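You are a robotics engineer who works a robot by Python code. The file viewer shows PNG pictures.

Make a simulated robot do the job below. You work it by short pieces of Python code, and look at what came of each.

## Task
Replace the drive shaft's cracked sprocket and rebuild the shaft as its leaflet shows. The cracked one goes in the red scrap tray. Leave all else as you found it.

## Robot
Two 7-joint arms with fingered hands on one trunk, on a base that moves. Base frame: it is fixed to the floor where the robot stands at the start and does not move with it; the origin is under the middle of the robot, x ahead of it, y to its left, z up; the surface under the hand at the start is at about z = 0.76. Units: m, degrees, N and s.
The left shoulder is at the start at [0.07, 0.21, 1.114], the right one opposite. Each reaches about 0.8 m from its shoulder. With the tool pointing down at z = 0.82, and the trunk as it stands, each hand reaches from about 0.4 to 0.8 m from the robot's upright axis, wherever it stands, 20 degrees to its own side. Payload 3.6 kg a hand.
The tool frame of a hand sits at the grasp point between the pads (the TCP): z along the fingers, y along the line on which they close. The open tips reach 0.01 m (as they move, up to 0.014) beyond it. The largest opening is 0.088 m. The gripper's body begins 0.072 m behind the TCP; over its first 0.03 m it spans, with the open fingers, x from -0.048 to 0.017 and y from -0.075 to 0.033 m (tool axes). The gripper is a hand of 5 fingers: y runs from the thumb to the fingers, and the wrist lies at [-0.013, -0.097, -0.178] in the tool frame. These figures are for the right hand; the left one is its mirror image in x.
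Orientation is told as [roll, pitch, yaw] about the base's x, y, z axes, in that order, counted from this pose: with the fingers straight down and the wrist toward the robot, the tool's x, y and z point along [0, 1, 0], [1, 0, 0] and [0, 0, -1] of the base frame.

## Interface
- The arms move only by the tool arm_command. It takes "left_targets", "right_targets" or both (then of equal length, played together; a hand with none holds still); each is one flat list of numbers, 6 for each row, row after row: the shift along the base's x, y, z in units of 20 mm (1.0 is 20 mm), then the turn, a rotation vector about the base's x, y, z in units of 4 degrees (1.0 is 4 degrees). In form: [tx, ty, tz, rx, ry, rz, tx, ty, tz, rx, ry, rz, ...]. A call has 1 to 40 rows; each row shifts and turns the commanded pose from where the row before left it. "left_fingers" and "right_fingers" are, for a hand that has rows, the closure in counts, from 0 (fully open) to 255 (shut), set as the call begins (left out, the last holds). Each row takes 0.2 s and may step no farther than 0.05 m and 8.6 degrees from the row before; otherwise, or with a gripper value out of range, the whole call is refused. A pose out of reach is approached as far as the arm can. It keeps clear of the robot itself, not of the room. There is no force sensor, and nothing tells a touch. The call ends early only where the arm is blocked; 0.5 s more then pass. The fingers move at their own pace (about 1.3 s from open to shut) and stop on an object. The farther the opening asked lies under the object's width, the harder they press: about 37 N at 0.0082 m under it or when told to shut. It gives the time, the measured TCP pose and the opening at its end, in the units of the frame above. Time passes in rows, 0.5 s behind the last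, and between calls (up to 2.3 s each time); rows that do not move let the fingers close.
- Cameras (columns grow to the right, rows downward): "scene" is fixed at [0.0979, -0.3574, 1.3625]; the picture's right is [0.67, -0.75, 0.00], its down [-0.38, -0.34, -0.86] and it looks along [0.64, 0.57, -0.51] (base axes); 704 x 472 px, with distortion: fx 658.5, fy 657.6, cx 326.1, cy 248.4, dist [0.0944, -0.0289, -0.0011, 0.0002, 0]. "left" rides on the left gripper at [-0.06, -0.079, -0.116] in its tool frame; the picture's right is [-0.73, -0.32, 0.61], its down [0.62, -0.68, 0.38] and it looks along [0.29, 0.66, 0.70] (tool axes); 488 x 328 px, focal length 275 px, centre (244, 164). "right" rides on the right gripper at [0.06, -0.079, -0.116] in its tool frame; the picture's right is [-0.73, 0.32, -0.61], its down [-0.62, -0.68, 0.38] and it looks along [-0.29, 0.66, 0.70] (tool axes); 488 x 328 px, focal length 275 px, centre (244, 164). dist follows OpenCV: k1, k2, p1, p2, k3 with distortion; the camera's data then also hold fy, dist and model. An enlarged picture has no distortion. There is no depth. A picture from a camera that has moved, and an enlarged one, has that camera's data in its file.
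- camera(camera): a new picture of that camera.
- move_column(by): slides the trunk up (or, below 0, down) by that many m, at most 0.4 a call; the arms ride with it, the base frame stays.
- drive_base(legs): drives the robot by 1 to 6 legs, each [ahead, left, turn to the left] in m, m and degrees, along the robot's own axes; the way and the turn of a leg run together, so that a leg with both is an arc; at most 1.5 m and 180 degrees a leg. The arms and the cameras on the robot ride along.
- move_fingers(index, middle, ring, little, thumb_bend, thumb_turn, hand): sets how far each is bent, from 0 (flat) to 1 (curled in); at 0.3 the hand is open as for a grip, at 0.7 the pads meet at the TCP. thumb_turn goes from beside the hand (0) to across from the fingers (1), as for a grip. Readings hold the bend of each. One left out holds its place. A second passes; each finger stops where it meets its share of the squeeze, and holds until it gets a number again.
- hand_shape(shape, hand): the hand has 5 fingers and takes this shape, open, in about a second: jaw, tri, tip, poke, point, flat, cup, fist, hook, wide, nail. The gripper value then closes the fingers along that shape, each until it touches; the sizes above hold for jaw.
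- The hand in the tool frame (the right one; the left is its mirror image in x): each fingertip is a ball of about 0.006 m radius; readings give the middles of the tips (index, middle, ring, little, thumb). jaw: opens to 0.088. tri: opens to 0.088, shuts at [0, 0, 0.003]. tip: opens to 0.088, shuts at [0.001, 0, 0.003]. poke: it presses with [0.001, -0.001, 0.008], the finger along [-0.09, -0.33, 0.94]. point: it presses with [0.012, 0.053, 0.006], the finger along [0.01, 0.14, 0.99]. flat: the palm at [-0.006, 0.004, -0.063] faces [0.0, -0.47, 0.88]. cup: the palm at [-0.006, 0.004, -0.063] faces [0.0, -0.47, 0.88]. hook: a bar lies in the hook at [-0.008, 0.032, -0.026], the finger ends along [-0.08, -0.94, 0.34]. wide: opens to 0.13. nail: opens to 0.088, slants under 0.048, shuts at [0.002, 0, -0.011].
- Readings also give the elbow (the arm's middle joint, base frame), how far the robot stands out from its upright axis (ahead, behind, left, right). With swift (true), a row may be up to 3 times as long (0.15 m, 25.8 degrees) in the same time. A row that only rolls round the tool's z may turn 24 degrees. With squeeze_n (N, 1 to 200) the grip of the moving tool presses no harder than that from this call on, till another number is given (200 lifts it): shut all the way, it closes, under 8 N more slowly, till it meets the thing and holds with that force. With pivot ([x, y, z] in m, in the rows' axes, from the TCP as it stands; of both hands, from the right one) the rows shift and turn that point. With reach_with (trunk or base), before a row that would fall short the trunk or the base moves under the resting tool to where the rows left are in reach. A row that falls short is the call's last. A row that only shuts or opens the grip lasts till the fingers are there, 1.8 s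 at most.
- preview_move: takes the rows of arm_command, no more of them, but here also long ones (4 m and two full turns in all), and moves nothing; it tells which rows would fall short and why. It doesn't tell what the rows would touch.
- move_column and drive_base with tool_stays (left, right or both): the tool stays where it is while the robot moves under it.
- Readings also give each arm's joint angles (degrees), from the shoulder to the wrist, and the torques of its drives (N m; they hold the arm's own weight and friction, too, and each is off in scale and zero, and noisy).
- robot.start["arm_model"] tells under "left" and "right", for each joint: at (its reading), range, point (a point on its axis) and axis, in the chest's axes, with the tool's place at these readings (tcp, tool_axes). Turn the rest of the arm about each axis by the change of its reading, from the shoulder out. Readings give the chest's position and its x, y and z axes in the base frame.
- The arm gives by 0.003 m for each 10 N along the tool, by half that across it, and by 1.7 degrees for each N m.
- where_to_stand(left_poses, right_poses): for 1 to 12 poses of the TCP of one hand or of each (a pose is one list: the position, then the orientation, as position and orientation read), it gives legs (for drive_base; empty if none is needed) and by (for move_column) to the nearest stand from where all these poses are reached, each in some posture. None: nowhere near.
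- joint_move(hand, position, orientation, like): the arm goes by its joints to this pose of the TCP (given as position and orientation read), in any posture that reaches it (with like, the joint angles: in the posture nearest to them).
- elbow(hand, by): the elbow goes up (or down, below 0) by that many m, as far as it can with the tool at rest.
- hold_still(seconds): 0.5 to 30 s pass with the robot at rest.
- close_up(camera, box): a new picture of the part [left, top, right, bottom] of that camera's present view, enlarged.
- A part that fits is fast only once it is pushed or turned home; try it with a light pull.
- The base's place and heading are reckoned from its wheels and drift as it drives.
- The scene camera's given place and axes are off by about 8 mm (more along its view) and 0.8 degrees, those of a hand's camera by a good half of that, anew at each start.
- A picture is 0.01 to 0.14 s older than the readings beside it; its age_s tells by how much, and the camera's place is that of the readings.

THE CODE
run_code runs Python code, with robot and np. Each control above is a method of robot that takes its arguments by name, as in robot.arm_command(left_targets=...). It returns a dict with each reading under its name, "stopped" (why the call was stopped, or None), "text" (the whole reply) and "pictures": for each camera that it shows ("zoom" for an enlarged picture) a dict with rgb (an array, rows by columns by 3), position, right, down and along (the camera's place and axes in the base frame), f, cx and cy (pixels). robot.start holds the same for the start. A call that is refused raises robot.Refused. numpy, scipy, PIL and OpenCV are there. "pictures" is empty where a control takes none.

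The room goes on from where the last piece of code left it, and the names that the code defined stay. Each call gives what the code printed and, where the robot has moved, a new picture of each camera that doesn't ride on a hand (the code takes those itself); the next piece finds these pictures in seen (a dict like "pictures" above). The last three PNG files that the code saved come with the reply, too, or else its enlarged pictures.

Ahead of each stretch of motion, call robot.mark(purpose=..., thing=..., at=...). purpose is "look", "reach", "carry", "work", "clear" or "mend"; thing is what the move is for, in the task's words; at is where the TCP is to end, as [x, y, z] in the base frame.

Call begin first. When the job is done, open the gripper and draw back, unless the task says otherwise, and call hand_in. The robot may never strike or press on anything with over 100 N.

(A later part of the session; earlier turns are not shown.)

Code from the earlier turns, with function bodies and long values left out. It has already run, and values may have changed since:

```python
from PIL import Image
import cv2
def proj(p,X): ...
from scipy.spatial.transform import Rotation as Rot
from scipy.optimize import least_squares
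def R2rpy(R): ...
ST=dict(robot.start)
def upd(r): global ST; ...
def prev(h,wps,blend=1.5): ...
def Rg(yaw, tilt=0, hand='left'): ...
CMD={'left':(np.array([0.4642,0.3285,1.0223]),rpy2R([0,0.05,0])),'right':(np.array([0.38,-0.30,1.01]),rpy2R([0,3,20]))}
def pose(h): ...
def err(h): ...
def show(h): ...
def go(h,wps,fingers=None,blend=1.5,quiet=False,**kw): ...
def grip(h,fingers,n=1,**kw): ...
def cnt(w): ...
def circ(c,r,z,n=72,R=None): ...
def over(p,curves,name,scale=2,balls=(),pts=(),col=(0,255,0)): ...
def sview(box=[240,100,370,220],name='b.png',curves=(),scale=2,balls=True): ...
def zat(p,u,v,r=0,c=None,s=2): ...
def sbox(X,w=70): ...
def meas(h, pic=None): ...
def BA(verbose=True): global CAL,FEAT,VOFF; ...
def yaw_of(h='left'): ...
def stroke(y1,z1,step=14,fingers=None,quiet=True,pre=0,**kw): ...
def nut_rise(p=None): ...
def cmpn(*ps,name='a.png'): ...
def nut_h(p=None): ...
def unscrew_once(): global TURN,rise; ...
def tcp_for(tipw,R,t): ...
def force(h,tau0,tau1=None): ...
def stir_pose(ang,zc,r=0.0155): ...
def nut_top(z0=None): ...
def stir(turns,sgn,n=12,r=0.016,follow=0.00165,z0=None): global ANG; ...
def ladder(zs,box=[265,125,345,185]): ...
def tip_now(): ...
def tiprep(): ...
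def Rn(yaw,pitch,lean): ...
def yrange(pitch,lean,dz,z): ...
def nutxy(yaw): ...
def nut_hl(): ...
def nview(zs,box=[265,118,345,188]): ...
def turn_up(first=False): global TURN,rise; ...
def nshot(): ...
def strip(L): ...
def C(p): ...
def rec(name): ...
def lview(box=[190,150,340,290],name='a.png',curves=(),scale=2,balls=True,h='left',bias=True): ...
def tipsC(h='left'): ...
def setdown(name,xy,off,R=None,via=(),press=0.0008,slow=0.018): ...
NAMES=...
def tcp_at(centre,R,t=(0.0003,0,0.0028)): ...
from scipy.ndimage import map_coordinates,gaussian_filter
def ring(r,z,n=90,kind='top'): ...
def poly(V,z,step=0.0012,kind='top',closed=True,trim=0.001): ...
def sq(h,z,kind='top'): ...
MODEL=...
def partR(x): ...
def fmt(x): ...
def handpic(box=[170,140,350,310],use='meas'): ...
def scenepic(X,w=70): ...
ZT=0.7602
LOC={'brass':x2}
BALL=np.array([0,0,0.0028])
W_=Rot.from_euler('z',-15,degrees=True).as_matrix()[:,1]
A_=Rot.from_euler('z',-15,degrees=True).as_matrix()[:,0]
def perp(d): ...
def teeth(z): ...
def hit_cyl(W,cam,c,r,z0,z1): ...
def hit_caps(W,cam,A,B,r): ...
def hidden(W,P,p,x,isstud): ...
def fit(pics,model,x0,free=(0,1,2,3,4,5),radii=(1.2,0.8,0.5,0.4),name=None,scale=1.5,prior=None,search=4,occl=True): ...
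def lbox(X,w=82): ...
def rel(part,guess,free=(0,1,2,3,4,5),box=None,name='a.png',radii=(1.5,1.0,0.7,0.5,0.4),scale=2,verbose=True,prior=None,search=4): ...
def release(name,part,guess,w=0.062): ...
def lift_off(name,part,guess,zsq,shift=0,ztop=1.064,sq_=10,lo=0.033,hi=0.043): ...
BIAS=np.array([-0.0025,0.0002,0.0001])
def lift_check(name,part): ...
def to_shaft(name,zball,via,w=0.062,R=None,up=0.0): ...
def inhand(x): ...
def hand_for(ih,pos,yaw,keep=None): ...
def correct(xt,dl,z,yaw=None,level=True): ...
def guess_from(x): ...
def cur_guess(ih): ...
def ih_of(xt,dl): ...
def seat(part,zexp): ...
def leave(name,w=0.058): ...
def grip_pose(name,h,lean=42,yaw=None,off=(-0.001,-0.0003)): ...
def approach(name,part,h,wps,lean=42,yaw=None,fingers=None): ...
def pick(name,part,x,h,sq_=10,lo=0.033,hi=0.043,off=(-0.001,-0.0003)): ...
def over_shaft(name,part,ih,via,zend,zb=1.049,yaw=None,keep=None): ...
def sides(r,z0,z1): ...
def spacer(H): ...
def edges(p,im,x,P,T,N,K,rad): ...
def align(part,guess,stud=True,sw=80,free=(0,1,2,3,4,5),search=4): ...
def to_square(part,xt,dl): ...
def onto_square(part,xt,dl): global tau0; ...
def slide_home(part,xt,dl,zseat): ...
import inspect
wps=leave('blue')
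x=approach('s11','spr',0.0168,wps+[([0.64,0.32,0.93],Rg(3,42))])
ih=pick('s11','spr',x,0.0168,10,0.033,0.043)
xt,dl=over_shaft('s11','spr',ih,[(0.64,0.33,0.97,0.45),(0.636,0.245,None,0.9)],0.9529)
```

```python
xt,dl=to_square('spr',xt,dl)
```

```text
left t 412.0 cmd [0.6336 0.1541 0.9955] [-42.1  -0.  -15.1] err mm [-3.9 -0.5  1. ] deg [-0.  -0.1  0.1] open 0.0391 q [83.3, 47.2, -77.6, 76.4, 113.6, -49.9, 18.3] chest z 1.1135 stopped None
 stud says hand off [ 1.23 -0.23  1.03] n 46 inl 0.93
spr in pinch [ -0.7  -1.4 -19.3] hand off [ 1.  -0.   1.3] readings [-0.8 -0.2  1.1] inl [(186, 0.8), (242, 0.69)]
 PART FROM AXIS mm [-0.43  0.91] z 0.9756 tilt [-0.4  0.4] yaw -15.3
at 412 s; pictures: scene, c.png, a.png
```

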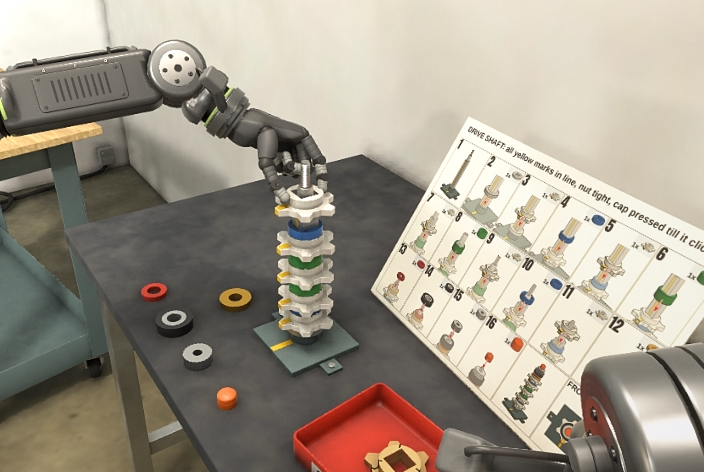

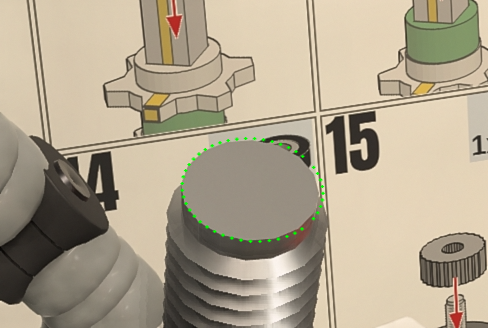

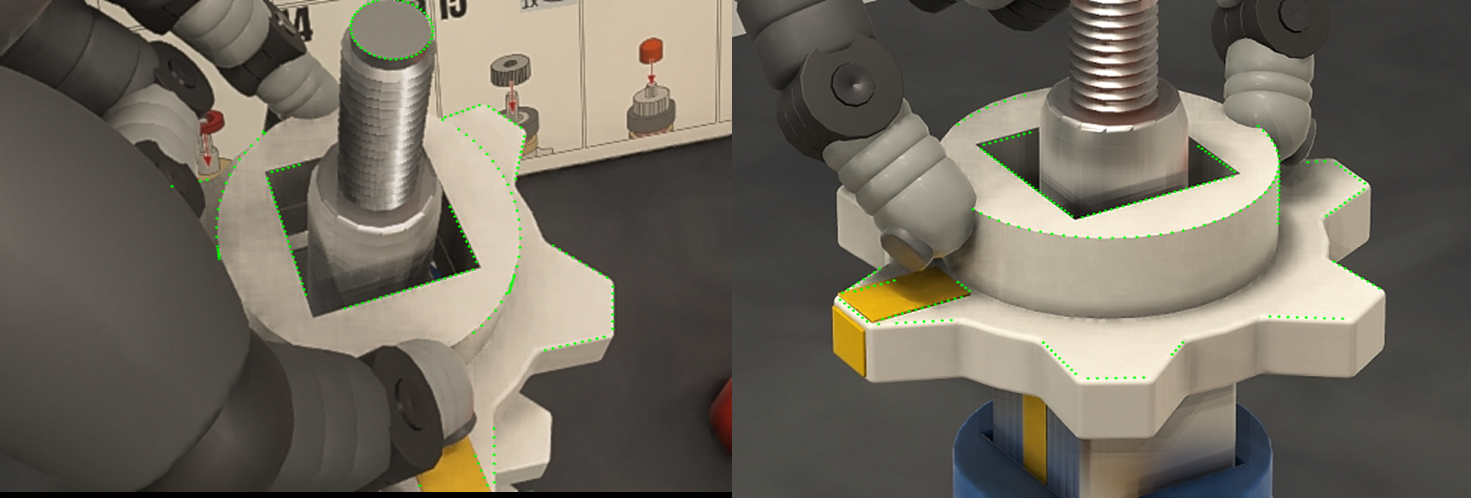

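```python
xt,dl=onto_square('spr',xt,dl)
```

```text
left t 413.3 cmd [0.6339 0.153  0.986 ] [-41.6  -0.3 -15.1] err mm [-3.8 -1.4  0.7] deg [ 0.  -0.1  0.1] open 0.0391 q [82.4, 47.1, -77.7, 76.8, 112.9, -48.8, 18.1] chest z 1.1135 stopped None
force [-0.2  0.4  0.1]
 stud says hand off [ 0.58 -0.86  1.05] n 48 inl 0.83
spr in pinch [ -0.6  -1.  -19.2] hand off [ 0.4 -0.7  1.2] readings [-0.9 -1.2  0.6] inl [(187, 0.73), (241, 0.72)]
 PART FROM AXIS mm [-0.6 -0.4] z 0.9661 tilt [ 0.9 -0.4] yaw -15.4
at 413 s; pictures: scene, c.png, a.png
```

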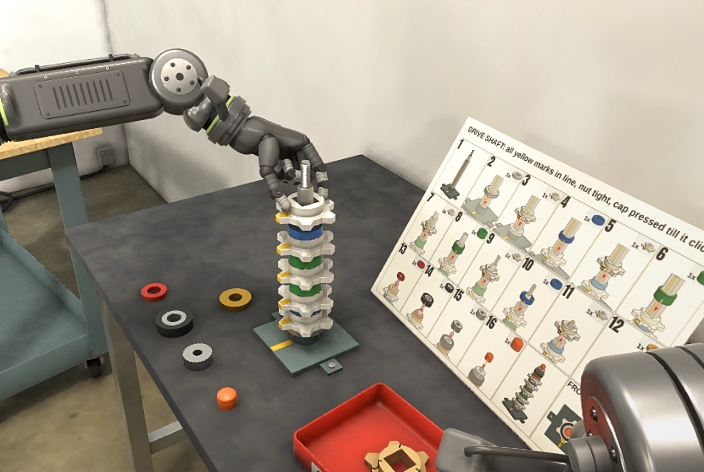

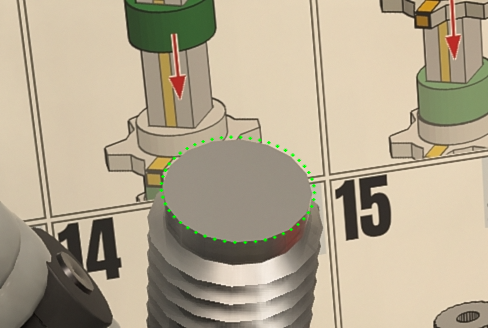

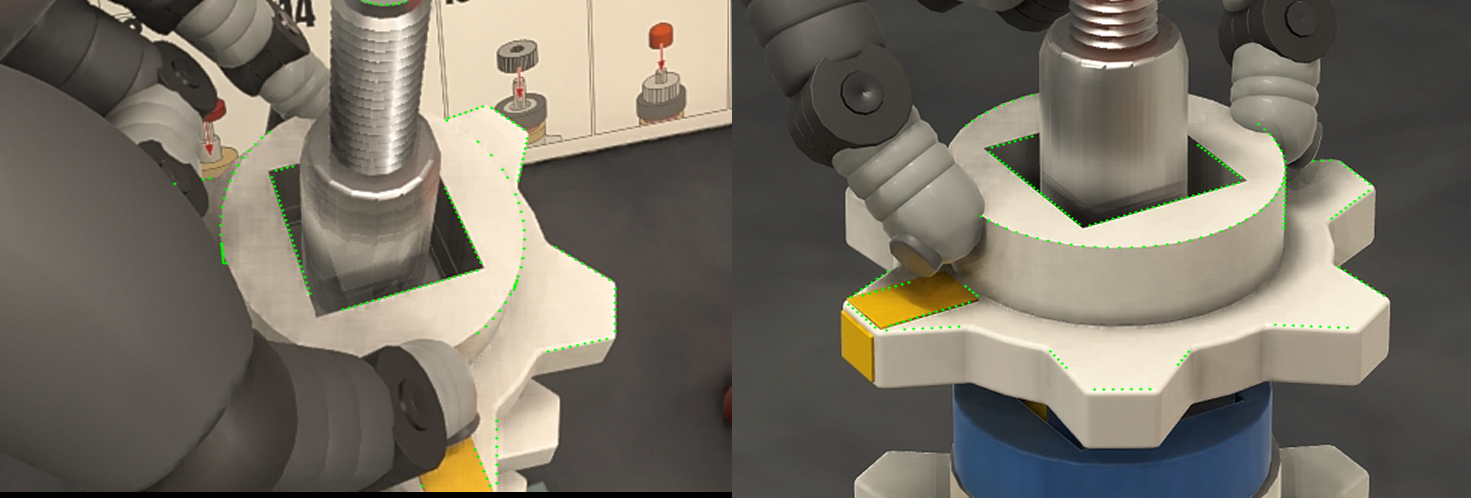

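```python
xs=slide_home('spr',xt,dl,0.9527)
G={'brass':(0.6263,0.2915),'red':(0.555,0.397),'bearing':(0.528,0.312),'nut':(0.501,0.224),'cap':(0.478,0.141)}
L=[]
for k,g in G.items():
    s=scenepic([*g,ZT+0.008],70)
    x,i=fit([s],MODEL[k],[*g,ZT,0,0,0],free=(0,1),radii=(1.5,1,0.7,0.5,0.4),search=5,name='t.png',scale=1)
    print(k,fmt(x),i);LOC[k+'_s']=x;L.append(cv2.resize(np.asarray(Image.open('t.png').convert('RGB')),(470,315)))
Image.fromarray(np.vstack([np.hstack(L[:3]),np.hstack(L[3:]+[L[0]*0])])).save('c.png')
```

```text
left t 414.6 cmd [0.6344 0.1533 0.9726] [-41.6  -0.3 -15.1] err mm [-3.  -0.2  0.8] deg [-0.1 -0.1  0.1] open 0.0391 q [80.7, 46.9, -77.5, 76.4, 112.8, -47.8, 16.8] chest z 1.1135 stopped None
force [-0.  -0.1 -0.4]
seat: height over expected 0.19 mm xyz [0.6312 0.1502 0.9529] tilt [0. 0.] yaw -14.4 n 238 inl 0.77
brass xyz [0.6263 0.292  0.7602] tilt [0. 0.] yaw 0.0 n 180 inl 0.86
red xyz [0.556  0.3992 0.7602] tilt [0. 0.] yaw 0.0 n 180 inl 0.73
bearing xyz [0.5283 0.3122 0.7602] tilt [0. 0.] yaw 0.0 n 235 inl 0.72
nut xyz [0.502  0.2272 0.7602] tilt [0. 0.] yaw 0.0 n 178 inl 0.60
cap xyz [0.4773 0.1403 0.7602] tilt [0. 0.] yaw 0.0 n 62 inl 0.77
at 415 s; pictures: scene, b.png, t.png, c.png
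```

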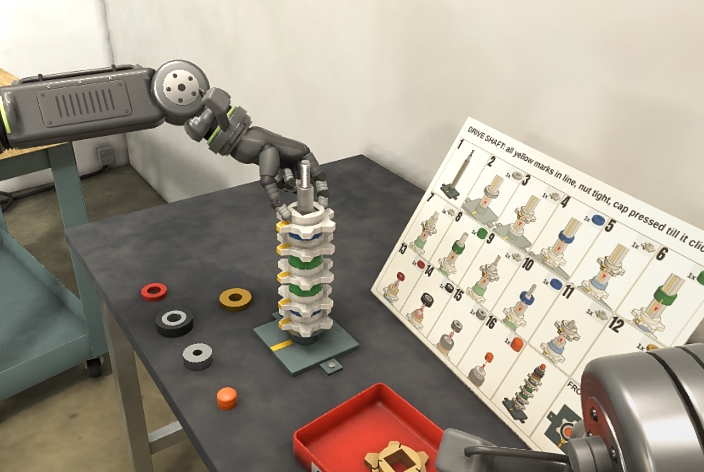

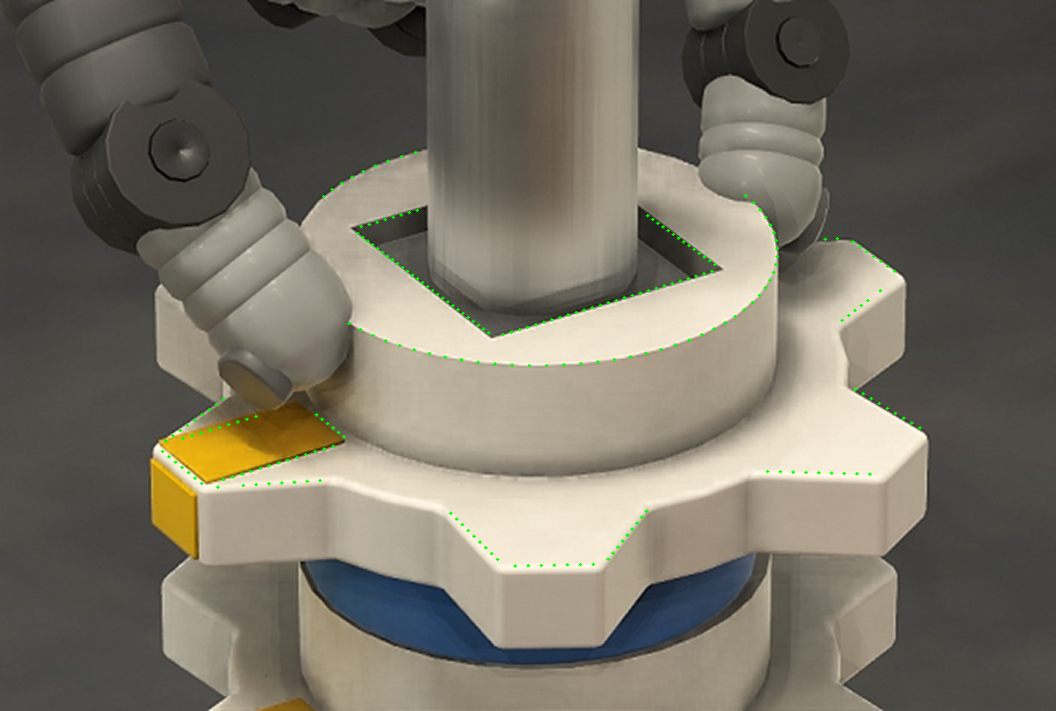

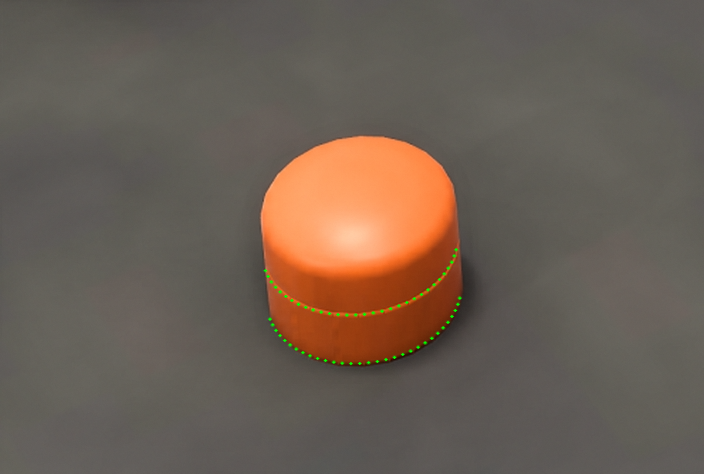

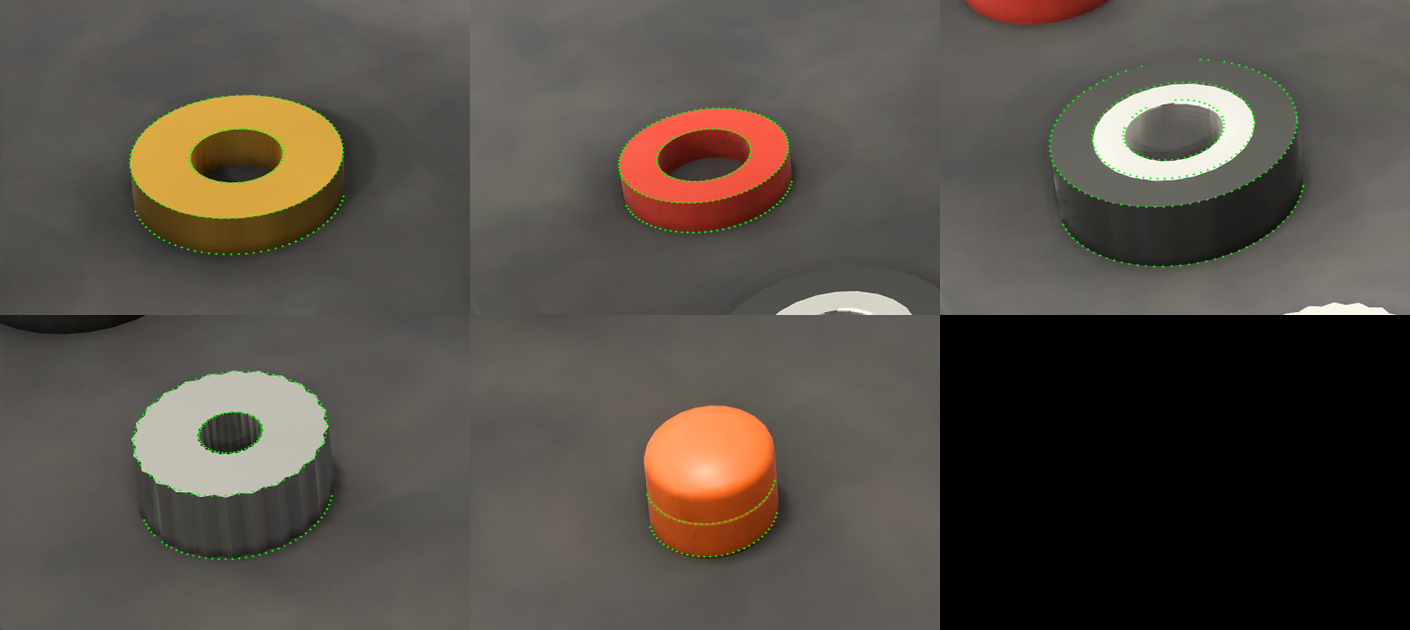

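```python
for k in G: LOC[k]=LOC[k+'_s'].copy()
print(NAMES)
p,R=pose('left');Wd=Rot.from_euler('z',R2rpy(R)[2],degrees=True).as_matrix()[:,1]
P,Rq=grip_pose('brass',0.008,42,-5)
r=prev('left',[(p+[0,0,0.018]+0.002*Wd,None,0.012),(p+[0,0,0.03]+0.06*Wd,None,0.025),([0.635,0.275,0.95],Rg(-10,42)),(P+[0,0,0.06],Rq),(P,Rq,0.02)])
assert 'short' not in r['text'][:200] or 'no row' in r['text'].lower() or True
```

```text
{'cap': 'cap', 'nut': 'nut', 'bearing': 'bearing', 'red': 'red washer', 'brass': 'brass washer', 's11': 'top sprocket', 'blue': 'blue spacer', 's9': 'second sprocket', 'green': 'green spacer', 's7': 'cracked sprocket', 'new': 'new sprocket'}
14 rows: every row is in reach
left fingertips at the last pose, as now bent (base frame): [[0.652, 0.288, 0.768], [0.63, 0.332, 0.803], [0.628, 0.345, 0.797], [0.628, 0.356, 0.794], [0.601, 0.293, 0.77]]
at 415 s; pictures: scene
```

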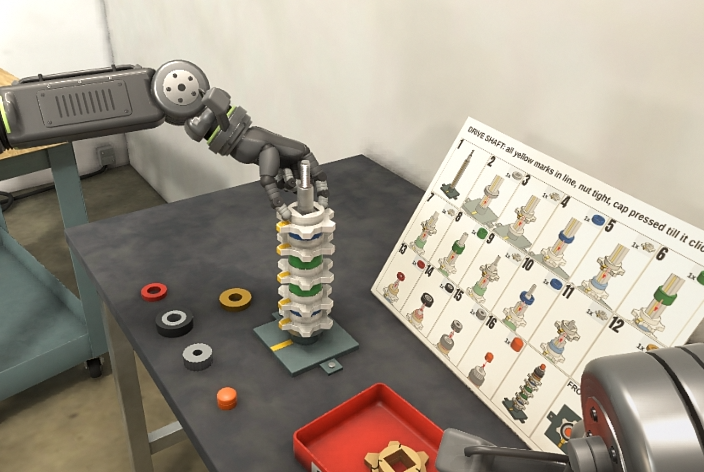

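```python
wps=leave('s11')
x=approach('brass','brass',0.008,wps+[([0.635,0.275,0.95],Rg(-10,42))],yaw=-5)
sview([150,170,350,340],scale=1.3);
```

```text
left t 419.7 cmd [0.63   0.2938 0.7882] [-42.   0.  -5.] err mm [-2.4 -0.7  0.4] deg [ 0.1 -0.  -0. ] open 0.0598 q [58.0, 49.8, -70.7, 56.6, 129.2, -41.9, -16.0] chest z 1.108 stopped None
brass from pinch (along,left,up) mm [ -1.66  -0.76 -28.89] tilt(about along,left) [0. 0.] yaw 0.0 n 102 inl 0.70
xyz [0.6256 0.2916 0.7573] tilt [0. 0.] yaw 0.0 was xyz [0.6263 0.292  0.7602] tilt [0. 0.] yaw 0.0
at 420 s; pictures: scene, a.png, b.png
```

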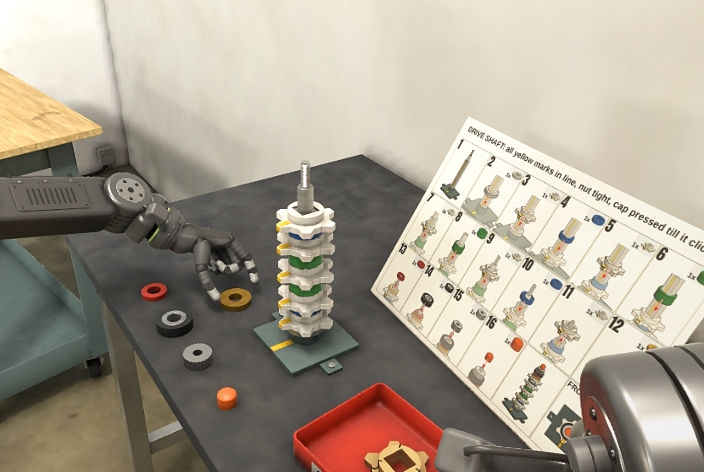

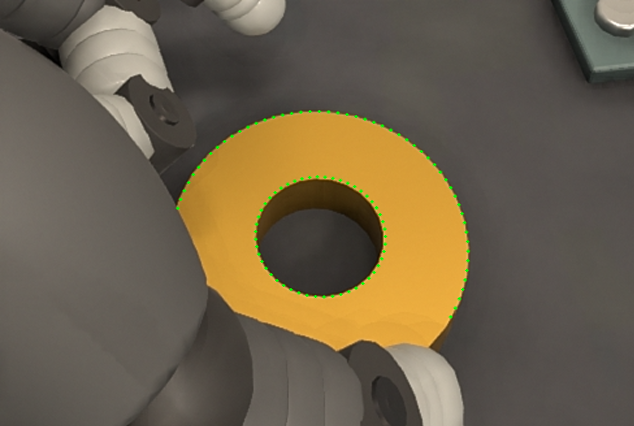

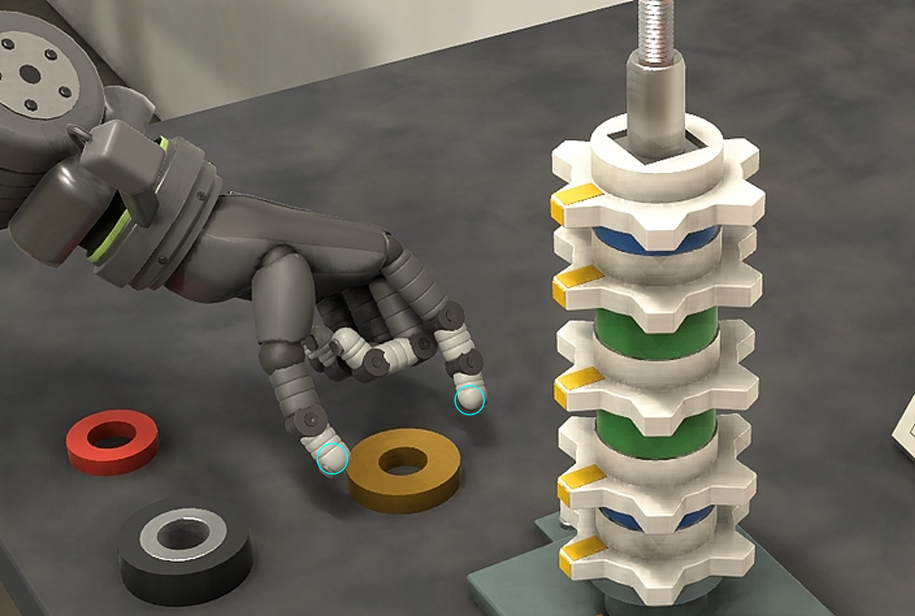

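```python
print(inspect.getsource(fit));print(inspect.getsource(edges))
for k in ['brass','red','bearing','nut','cap']:
    print(k,[(round(float(np.hypot(*m[0][0,:2])),4),round(float(m[0][0,2]),4),m[3],len(m[0])) for m in MODEL[k]])
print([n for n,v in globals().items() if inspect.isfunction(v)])
```

```text
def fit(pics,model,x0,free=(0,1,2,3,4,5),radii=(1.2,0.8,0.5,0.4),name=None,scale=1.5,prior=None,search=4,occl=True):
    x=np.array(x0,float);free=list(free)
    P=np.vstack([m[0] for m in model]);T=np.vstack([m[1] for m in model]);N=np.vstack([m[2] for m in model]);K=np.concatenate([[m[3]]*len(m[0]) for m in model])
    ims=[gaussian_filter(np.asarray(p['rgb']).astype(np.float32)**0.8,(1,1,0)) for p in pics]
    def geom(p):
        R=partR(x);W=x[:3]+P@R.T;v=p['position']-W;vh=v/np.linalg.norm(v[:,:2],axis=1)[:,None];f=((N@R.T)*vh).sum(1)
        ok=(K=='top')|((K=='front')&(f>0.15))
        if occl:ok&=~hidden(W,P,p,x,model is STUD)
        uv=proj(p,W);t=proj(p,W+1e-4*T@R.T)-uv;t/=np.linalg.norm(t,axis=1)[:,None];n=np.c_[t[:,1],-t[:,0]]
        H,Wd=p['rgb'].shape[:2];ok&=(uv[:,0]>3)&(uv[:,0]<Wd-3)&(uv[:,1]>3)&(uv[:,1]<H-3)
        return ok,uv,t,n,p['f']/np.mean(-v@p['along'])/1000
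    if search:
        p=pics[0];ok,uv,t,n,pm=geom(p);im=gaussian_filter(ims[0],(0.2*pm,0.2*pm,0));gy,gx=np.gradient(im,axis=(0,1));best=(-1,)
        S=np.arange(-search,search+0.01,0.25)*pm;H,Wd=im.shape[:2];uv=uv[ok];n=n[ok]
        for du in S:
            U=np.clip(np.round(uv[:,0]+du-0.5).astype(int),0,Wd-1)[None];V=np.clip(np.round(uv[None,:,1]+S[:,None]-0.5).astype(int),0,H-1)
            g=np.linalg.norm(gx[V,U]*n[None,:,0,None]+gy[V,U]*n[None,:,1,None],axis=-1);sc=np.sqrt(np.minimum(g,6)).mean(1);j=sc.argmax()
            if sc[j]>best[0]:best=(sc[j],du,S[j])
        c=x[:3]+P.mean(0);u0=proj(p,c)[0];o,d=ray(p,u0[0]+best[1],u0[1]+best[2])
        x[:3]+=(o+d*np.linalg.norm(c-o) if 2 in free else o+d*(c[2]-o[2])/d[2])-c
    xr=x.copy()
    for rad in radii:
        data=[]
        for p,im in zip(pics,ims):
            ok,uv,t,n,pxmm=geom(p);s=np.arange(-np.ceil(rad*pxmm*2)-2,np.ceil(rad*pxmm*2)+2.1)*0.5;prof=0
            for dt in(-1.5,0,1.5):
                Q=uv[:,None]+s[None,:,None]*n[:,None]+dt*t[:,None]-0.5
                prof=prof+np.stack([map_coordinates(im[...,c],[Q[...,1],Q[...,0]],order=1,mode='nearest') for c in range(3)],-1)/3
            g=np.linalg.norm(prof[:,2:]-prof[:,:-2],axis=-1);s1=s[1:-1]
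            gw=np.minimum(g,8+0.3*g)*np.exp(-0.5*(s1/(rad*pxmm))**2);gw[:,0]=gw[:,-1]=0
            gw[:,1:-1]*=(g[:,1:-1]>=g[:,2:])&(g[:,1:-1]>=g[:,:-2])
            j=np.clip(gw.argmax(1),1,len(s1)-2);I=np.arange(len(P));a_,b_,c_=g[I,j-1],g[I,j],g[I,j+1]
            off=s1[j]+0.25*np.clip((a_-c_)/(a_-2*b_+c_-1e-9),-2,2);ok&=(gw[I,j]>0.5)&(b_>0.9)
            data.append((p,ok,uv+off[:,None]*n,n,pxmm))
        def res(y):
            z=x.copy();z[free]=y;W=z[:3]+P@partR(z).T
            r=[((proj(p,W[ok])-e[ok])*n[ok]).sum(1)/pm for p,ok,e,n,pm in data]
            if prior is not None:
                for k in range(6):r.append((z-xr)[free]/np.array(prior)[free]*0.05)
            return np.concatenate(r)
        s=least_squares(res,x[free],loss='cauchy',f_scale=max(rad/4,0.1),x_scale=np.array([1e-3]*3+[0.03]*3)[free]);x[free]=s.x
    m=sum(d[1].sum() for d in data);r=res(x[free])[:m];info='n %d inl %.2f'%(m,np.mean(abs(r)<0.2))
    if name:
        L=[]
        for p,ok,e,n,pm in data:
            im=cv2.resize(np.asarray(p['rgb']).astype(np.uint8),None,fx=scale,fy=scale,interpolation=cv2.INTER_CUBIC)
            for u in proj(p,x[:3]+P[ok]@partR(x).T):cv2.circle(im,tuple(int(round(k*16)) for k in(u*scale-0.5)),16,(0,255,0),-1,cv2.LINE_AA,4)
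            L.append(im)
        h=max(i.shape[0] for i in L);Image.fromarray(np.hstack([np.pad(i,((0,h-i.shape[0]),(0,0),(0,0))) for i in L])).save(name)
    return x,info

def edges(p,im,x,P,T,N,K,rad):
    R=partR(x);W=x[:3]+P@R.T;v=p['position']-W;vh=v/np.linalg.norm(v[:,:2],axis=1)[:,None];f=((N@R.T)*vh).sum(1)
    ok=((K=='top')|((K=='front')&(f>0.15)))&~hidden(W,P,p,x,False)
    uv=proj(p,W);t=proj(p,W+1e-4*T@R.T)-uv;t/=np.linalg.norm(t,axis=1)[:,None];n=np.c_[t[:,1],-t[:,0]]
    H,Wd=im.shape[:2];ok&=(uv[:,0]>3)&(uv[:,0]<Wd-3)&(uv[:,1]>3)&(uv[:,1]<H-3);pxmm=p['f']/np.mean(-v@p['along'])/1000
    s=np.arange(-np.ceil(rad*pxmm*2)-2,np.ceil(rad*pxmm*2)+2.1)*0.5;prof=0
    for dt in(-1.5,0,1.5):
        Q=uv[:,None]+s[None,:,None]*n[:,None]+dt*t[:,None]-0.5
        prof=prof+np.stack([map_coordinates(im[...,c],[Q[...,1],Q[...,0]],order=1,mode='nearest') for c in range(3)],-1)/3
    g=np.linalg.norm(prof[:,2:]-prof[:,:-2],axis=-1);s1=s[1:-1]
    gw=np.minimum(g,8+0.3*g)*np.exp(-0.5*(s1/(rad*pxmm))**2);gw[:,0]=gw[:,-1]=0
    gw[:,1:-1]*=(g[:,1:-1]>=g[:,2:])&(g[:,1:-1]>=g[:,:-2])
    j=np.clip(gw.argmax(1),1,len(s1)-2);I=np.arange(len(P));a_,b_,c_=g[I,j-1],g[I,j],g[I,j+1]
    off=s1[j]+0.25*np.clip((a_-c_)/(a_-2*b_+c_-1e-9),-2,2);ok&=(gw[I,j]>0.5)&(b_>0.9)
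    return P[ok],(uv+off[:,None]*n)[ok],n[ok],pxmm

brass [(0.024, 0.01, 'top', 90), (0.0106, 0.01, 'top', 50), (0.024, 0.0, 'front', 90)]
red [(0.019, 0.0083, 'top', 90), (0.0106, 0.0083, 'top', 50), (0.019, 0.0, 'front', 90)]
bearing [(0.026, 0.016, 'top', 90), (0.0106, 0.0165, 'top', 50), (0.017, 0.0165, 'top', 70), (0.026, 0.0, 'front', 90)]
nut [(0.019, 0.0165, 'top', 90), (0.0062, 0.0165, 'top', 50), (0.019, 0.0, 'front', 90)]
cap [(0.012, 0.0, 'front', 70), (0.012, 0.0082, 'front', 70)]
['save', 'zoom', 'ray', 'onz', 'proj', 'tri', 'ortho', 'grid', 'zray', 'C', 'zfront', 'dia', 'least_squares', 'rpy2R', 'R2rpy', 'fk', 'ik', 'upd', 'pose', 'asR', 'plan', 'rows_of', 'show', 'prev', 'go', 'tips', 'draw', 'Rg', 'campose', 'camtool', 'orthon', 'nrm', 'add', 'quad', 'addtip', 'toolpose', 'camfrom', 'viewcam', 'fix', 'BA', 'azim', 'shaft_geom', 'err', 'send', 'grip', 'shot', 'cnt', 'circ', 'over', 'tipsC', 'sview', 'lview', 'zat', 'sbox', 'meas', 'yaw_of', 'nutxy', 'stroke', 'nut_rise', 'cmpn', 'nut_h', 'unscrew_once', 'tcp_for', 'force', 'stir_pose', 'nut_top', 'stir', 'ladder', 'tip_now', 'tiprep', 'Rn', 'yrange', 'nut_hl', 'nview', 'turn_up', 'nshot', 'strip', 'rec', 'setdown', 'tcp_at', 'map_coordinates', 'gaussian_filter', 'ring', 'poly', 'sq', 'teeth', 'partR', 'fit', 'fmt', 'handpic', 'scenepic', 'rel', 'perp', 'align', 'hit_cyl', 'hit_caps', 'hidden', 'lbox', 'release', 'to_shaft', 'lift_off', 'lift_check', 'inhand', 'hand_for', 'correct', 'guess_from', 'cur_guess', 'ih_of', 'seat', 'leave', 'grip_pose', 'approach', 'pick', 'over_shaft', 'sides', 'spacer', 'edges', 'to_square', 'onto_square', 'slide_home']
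at 420 s; pictures: none, as the robot has not moved
```

```python
def sizes(p,part,x,rads=(1.0,0.6,0.4,0.3)):
    im=gaussian_filter(np.asarray(p['rgb']).astype(np.float32)**0.8,(1,1,0))
    m=[k for k in MODEL[part] if k[3]=='top'];r=np.array([np.hypot(*k[0][0,:2]) for k in m]);r0=r.copy();x=x.copy()
    for rad in rads:
        D=[]
        for k,ri,rk in zip(m,r,r0):
            P=k[0].copy();P[:,:2]*=ri/rk
            Pk,e,n,pm=edges(p,im,x,P,k[1],k[2],np.array(['top']*len(P)),rad);Pk=Pk.copy();Pk[:,:2]/=ri;D.append((Pk,e,n,pm))
        def res(y):
            z=x.copy();z[:2]=y[:2]
            return np.concatenate([((proj(p,z[:3]+(Pk*[ri,ri,1])@partR(z).T)-e)*n).sum(1)/pm for (Pk,e,n,pm),ri in zip(D,y[2:])])
        s=least_squares(res,np.r_[x[:2],r],loss='cauchy',f_scale=0.1,x_scale=1e-3);x[:2]=s.x[:2];r=s.x[2:]
    print(part,'centre',x[:3].round(4),'radii',(r*1000).round(2),'rms',np.median(abs(res(s.x))).round(3));return x,r
q=lview(lbox(LOC['brass'][:3]+[0,0,0.012],180),name=None)
x1,i=fit([q],MODEL['brass'],LOC['brass'],free=(0,1));print(fmt(x1),i)
x1,r=sizes(q,'brass',x1)
for k in ['brass','red','bearing','nut']: sizes(scenepic(LOC[k][:3]+[0,0,0.008],70),k,LOC[k])
```

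```text
xyz [0.6238 0.2928 0.7602] tilt [0. 0.] yaw 0.0 n 74 inl 0.73
brass centre [0.6242 0.2925 0.7602] radii [23.68 10.14] rms 0.018
brass centre [0.6263 0.292  0.7602] radii [23.96 10.32] rms 0.016
red centre [0.556  0.3992 0.7602] radii [18.97 10.31] rms 0.016
bearing centre [0.5279 0.3117 0.7602] radii [25.51 10.3  16.98] rms 0.043
nut centre [0.5019 0.2271 0.7602] radii [19.02  6.37] rms 0.089
at 420 s; pictures: 601_zoom.png, 602_zoom.png, 603_zoom.png
```

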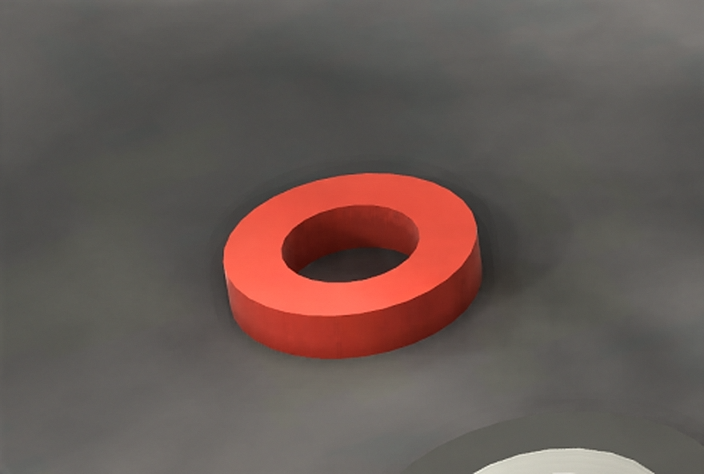

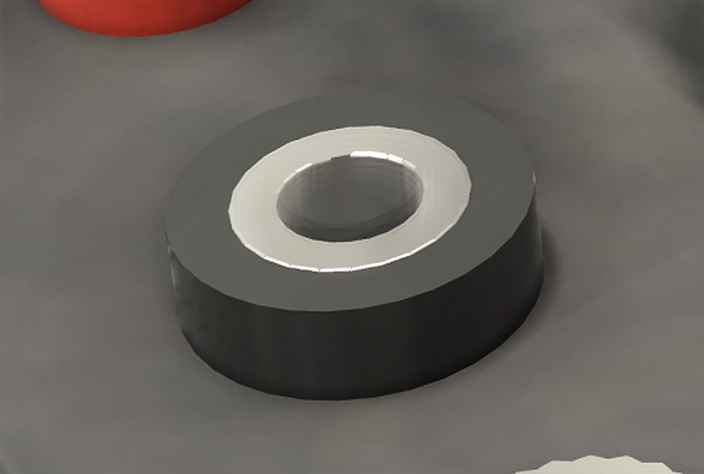

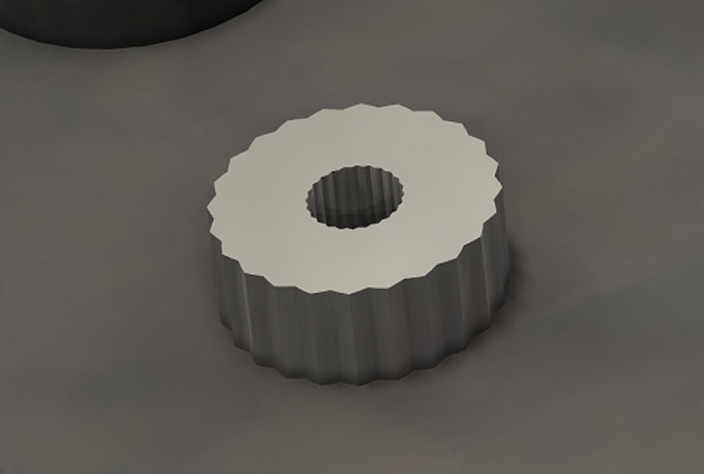

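```python
def setr(part,i,r,z=None):
    m=list(MODEL[part][i]);P=m[0].copy();P[:,:2]*=r/np.hypot(*P[0,:2])
    if z is not None:P[:,2]=z
    m[0]=P;MODEL[part][i]=tuple(m)
for k in['brass','red','bearing']:MODEL[k]=list(MODEL[k]);setr(k,1,0.0103)
MODEL['nut']=list(MODEL['nut']);setr('nut',1,0.00635)
x,d=rel('brass',guess_from(LOC['brass'])+[0],name='a.png',scale=1.3,free=(0,1,2));print(fmt(x))
print(meas('left')[0]-CMD['left'][0]-BIAS)
```

```text
brass from pinch (along,left,up) mm [ -2.23  -0.38 -27.99] tilt(about along,left) [0. 0.] yaw 0.0 n 102 inl 1.00
xyz [0.6251 0.292  0.7582] tilt [0. 0.] yaw 0.0
[ 0.0001 -0.0003  0.0004]
at 420 s; pictures: a.png
```

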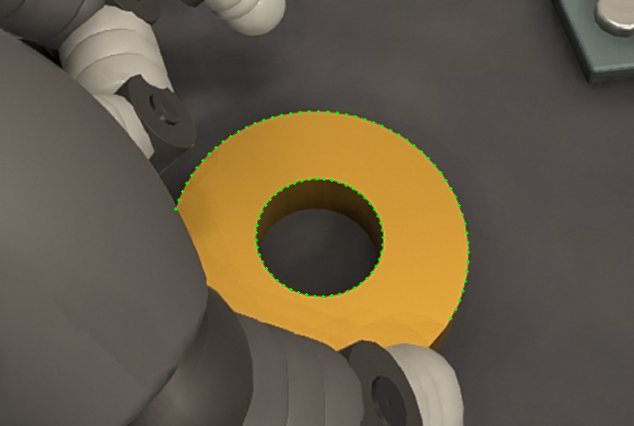

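```python
x[:3]=[0.6246,0.2923,0.7594]
tau0=ST['left_joint torques']
ih=pick('brass','brass',x,0.008,10,0.034,0.047)
print(force('left',tau0))
sview([190,250,280,330],scale=1.3);
```

```text
left t 423.8 cmd [0.6283 0.2942 0.7694] [-42.   0.  -5.] err mm [-3.1  0.2  1. ] deg [ 0.1 -0.  -0. ] open 0.0166 q [55.6, 48.3, -69.2, 54.2, 129.9, -41.8, -19.0] chest z 1.108 stopped None
brass from pinch (along,left,up) mm [ 1.09 -4.27 -5.7 ] tilt(about along,left) [0. 0.] yaw 0.0 n 12 inl 0.67
Traceback (most recent call last):
  File "code123", line 3, in <module>
    ih=pick('brass','brass',x,0.008,10,0.034,0.047)
  File "code93", line 8, in pick
    assert lo<ST['left_opening']<hi,'opening'
           ^^^^^^^^^^^^^^^^^^^^^^^^
AssertionError: opening
at 424 s; pictures: scene, c.png
```

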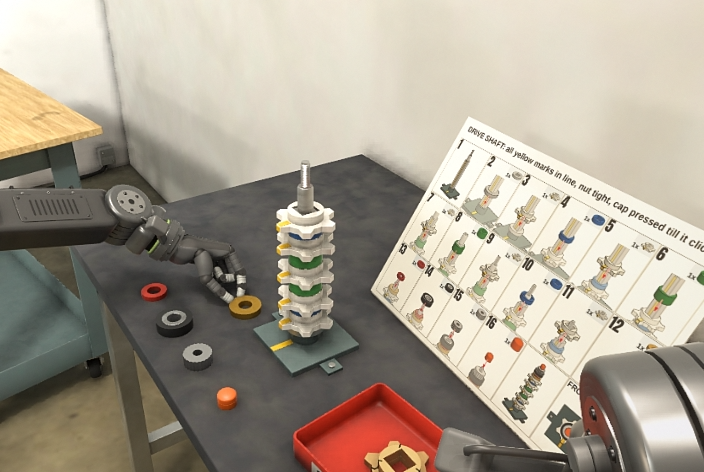

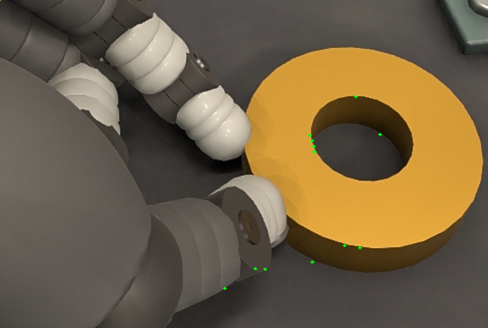

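```python
s=scenepic([0.622,0.262,ZT+0.008],90)
xb,i=fit([s],MODEL['brass'],[0.622,0.262,ZT,0,0,0],free=(0,1),radii=(1.5,1,0.7,0.5,0.4),search=9,name='b.png',scale=1.5);print(fmt(xb),i)
q=lview(None,name='a.png',scale=2,curves=[circ(xb[:2],0.024,ZT+0.01)])
print(ST['left_opening'],{k:v for k,v in ST.items() if 'left' in k})
```

```text
xyz [0.6236 0.2667 0.7602] tilt [0. 0.] yaw 0.0 n 172 inl 0.99
0.0166 {'left_position': [0.6252, 0.2944, 0.7704], 'left_orientation': [-41.9, 0.0, -5.0], 'left_opening': 0.0166, 'left_shape': 'tip', 'left_bend': [0.68, 0.99, 1.0, 1.0, 0.64, 1.0], 'left_fingertips': [[-0.0007, 0.0104, 0.0018], [0.0079, -0.0019, -0.0482], [0.0214, -0.0048, -0.0527], [0.0312, -0.0054, -0.0582], [-0.001, -0.0098, 0.0012]], 'left_joint angles': [55.6, 48.3, -69.2, 54.2, 129.9, -41.8, -19.0], 'left_joint torques': [12.77, 4.42, 5.02, 2.24, 0.49, 0.04, -0.06], 'left_elbow': [0.2618, 0.4197, 0.9916], 'trunk travel left (down, up)': [-0.646, 0.294], "left joints allow a turn about the tool's z of": [20.0, -100.0]}
at 424 s; pictures: b.png, a.png
```

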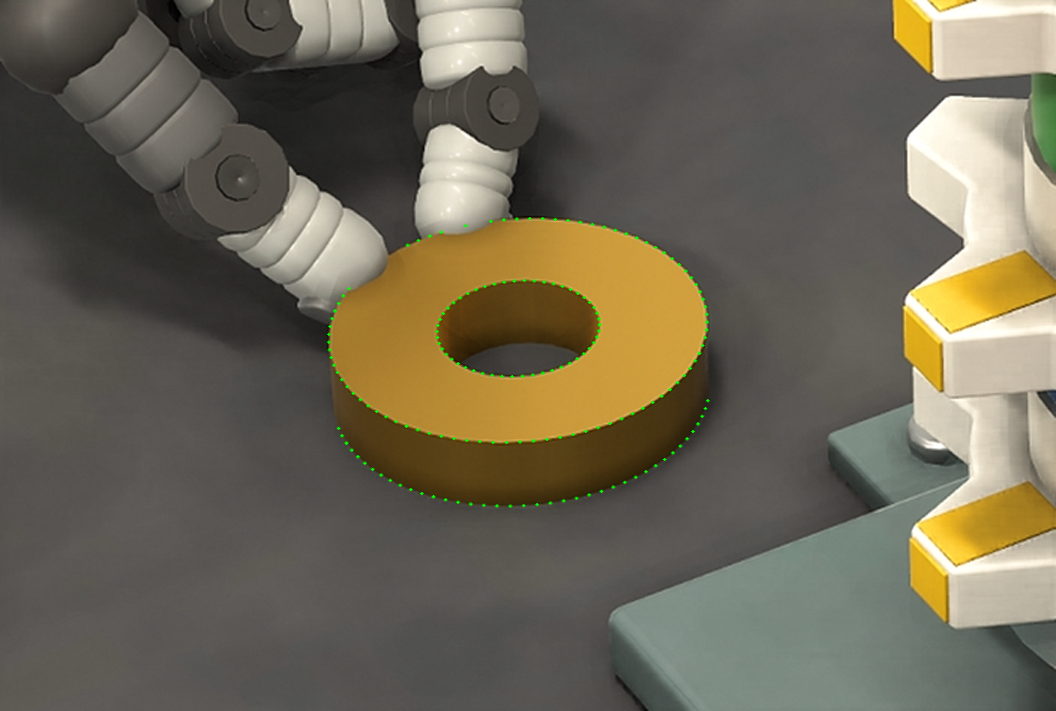

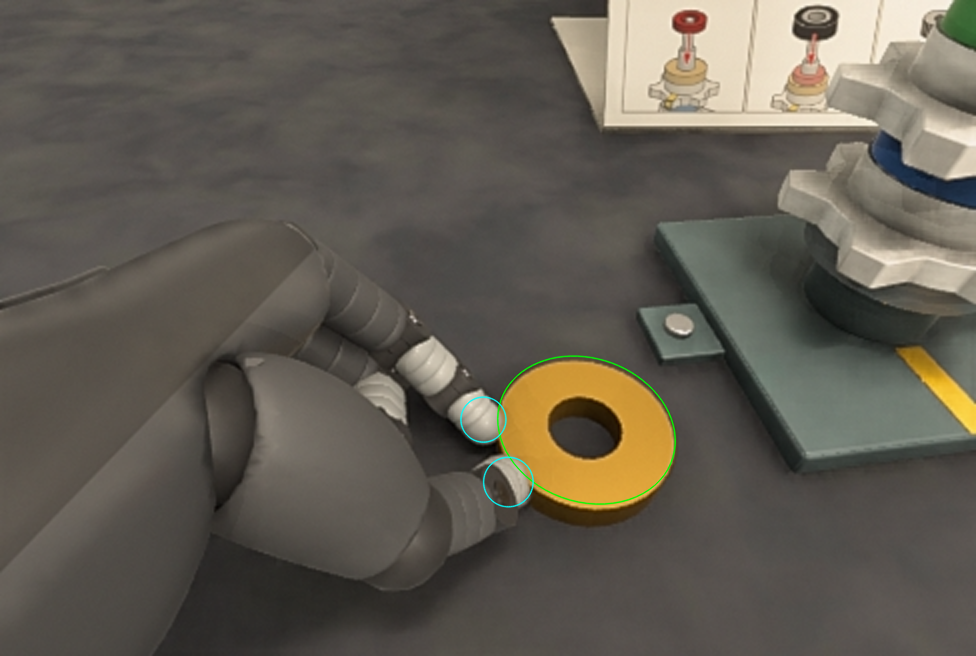

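```python
LOC['brass']=xb
RBr=Rg(-15,8)
def tri_pose(xy,ztcp,R,off=(-0.001,-0.002)):
    yw=np.degrees(np.arctan2(R[1,1],R[0,1]));E=Rot.from_euler('z',yw,degrees=True).as_matrix()
    b=np.r_[xy[:2],0]-E@[off[0],off[1],0]-R@BALL;return C([b[0],b[1],ztcp])
P=tri_pose(xb,0.7698,RBr)
robot.mark(purpose='mend',thing='brass washer',at=list((P+BIAS).round(3)))
p,R=pose('left')
go('left',[(p+[0,0.004,0.02],None,0.02),(P+[0,0,0.05],RBr)],fingers=cnt(0.06))
upd(robot.hand_shape(shape='tri',hand='left'))
go('left',[(P+[0,0,0.018],None,0.012)],fingers=60)
x,d=rel('brass',guess_from(xb)+[0],name='a.png',scale=1.3,free=(0,1,2));print(fmt(x))
print(ST['left_fingertips'],tipsC())
sview([190,230,300,335],scale=1.3);
```

```text
left t 426.0 cmd [0.6277 0.2686 0.8197] [ -8.   0. -15.] err mm [-1.4 -0.9  0.1] deg [-0.  -0.1  0.1] open 0.0599 q [78.9, 52.4, -93.7, 79.8, 82.5, -38.8, 17.7] chest z 1.1083 stopped None
left t 428.5 cmd [0.6277 0.2686 0.7877] [ -8.  -0. -15.] err mm [-3.8 -0.8  0.4] deg [-0.   0.   0.1] open 0.0692 q [76.6, 50.8, -95.9, 76.9, 82.9, -34.5, 16.6] chest z 1.1083 stopped None
brass from pinch (along,left,up) mm [ -1.7   -1.42 -26.28] tilt(about along,left) [0. 0.] yaw 0.0 n 166 inl 0.99
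xyz [0.6231 0.2675 0.7587] tilt [0. 0.] yaw 0.0
[[-0.0075, 0.0399, 0.0048], [0.0084, 0.0393, 0.0029], [0.0218, -0.0064, -0.046], [0.0309, -0.0076, -0.0518], [0.0002, -0.0413, 0.003]] [[0.6617 0.2507 0.7841]
 [0.6652 0.2663 0.7838]
 [0.6263 0.2975 0.8303]
 [0.6277 0.3073 0.8348]
 [0.5853 0.2793 0.7848]]
at 429 s; pictures: scene, a.png, b.png
```

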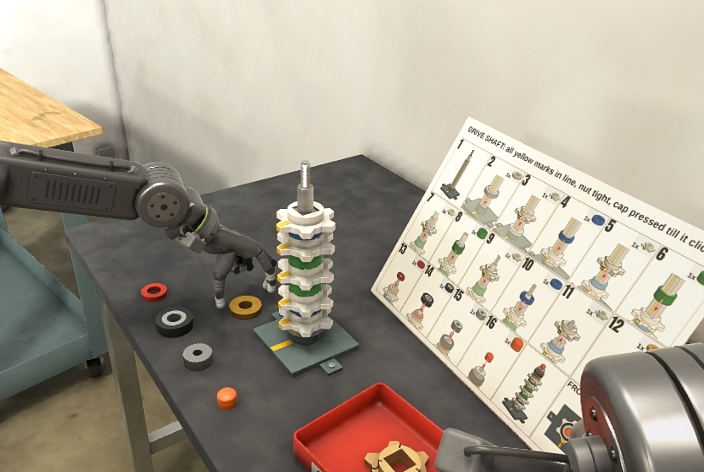

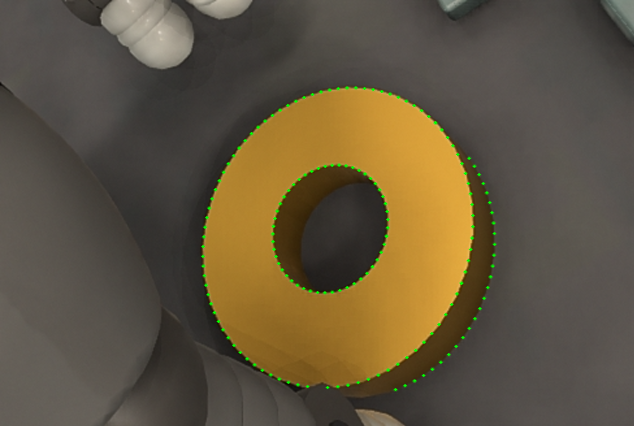

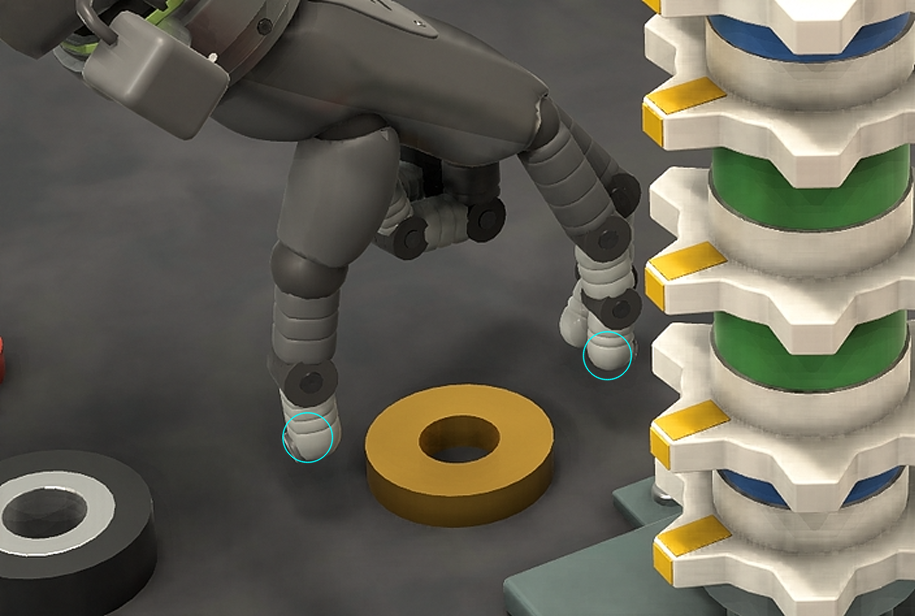

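```python
p,R=pose('left');P2=p+np.r_[-0.0007*W_[:2]-0.0005*A_[:2],-0.0178]
tau0=ST['left_joint torques']
go('left',[(P2+[0,0,0.007],None,0.008),(P2,None,0.005)],blend=0.8);print(force('left',tau0))
grip('left',255,squeeze_n=9)
x,d=rel('brass',guess_from(x)+[0],name='a.png',scale=1.3,free=(0,1,2,3,4));print(fmt(x))
print(ST['left_fingertips'],force('left',tau0))
sview([200,260,290,335],scale=1.3);
```

```text
left t 429.9 cmd [0.6271 0.2681 0.7699] [ -8.  -0. -15.] err mm [-0.3 -1.8  0.8] deg [-0.  -0.1  0.1] open 0.0693 q [74.6, 49.6, -95.9, 75.1, 82.6, -32.7, 16.1] chest z 1.1083 stopped None
[-0.6  0.3  0.3]
left t 432.0 cmd [0.6271 0.2681 0.7699] [ -8.  -0. -15.] err mm [ 0.  -1.9  1.3] deg [ 0.1 -0.1  0.2] open 0.0432 q [74.6, 49.7, -95.8, 75.2, 82.4, -32.5, 16.2] chest z 1.1083 stopped None
brass from pinch (along,left,up) mm [-3.47  0.09 -9.72] tilt(about along,left) [-0.1  0.2] yaw 0.0 n 123 inl 1.00
xyz [0.6211 0.2689 0.7575] tilt [-0.1  0.2] yaw 0.0
[[-0.0078, 0.0226, 0.0039], [0.0072, 0.0245, 0.0037], [0.0218, -0.0064, -0.046], [0.0309, -0.0076, -0.0518], [0.0001, -0.032, 0.0029]] [-4.9  1.3 -0.8]
at 432 s; pictures: scene, a.png, b.png
```

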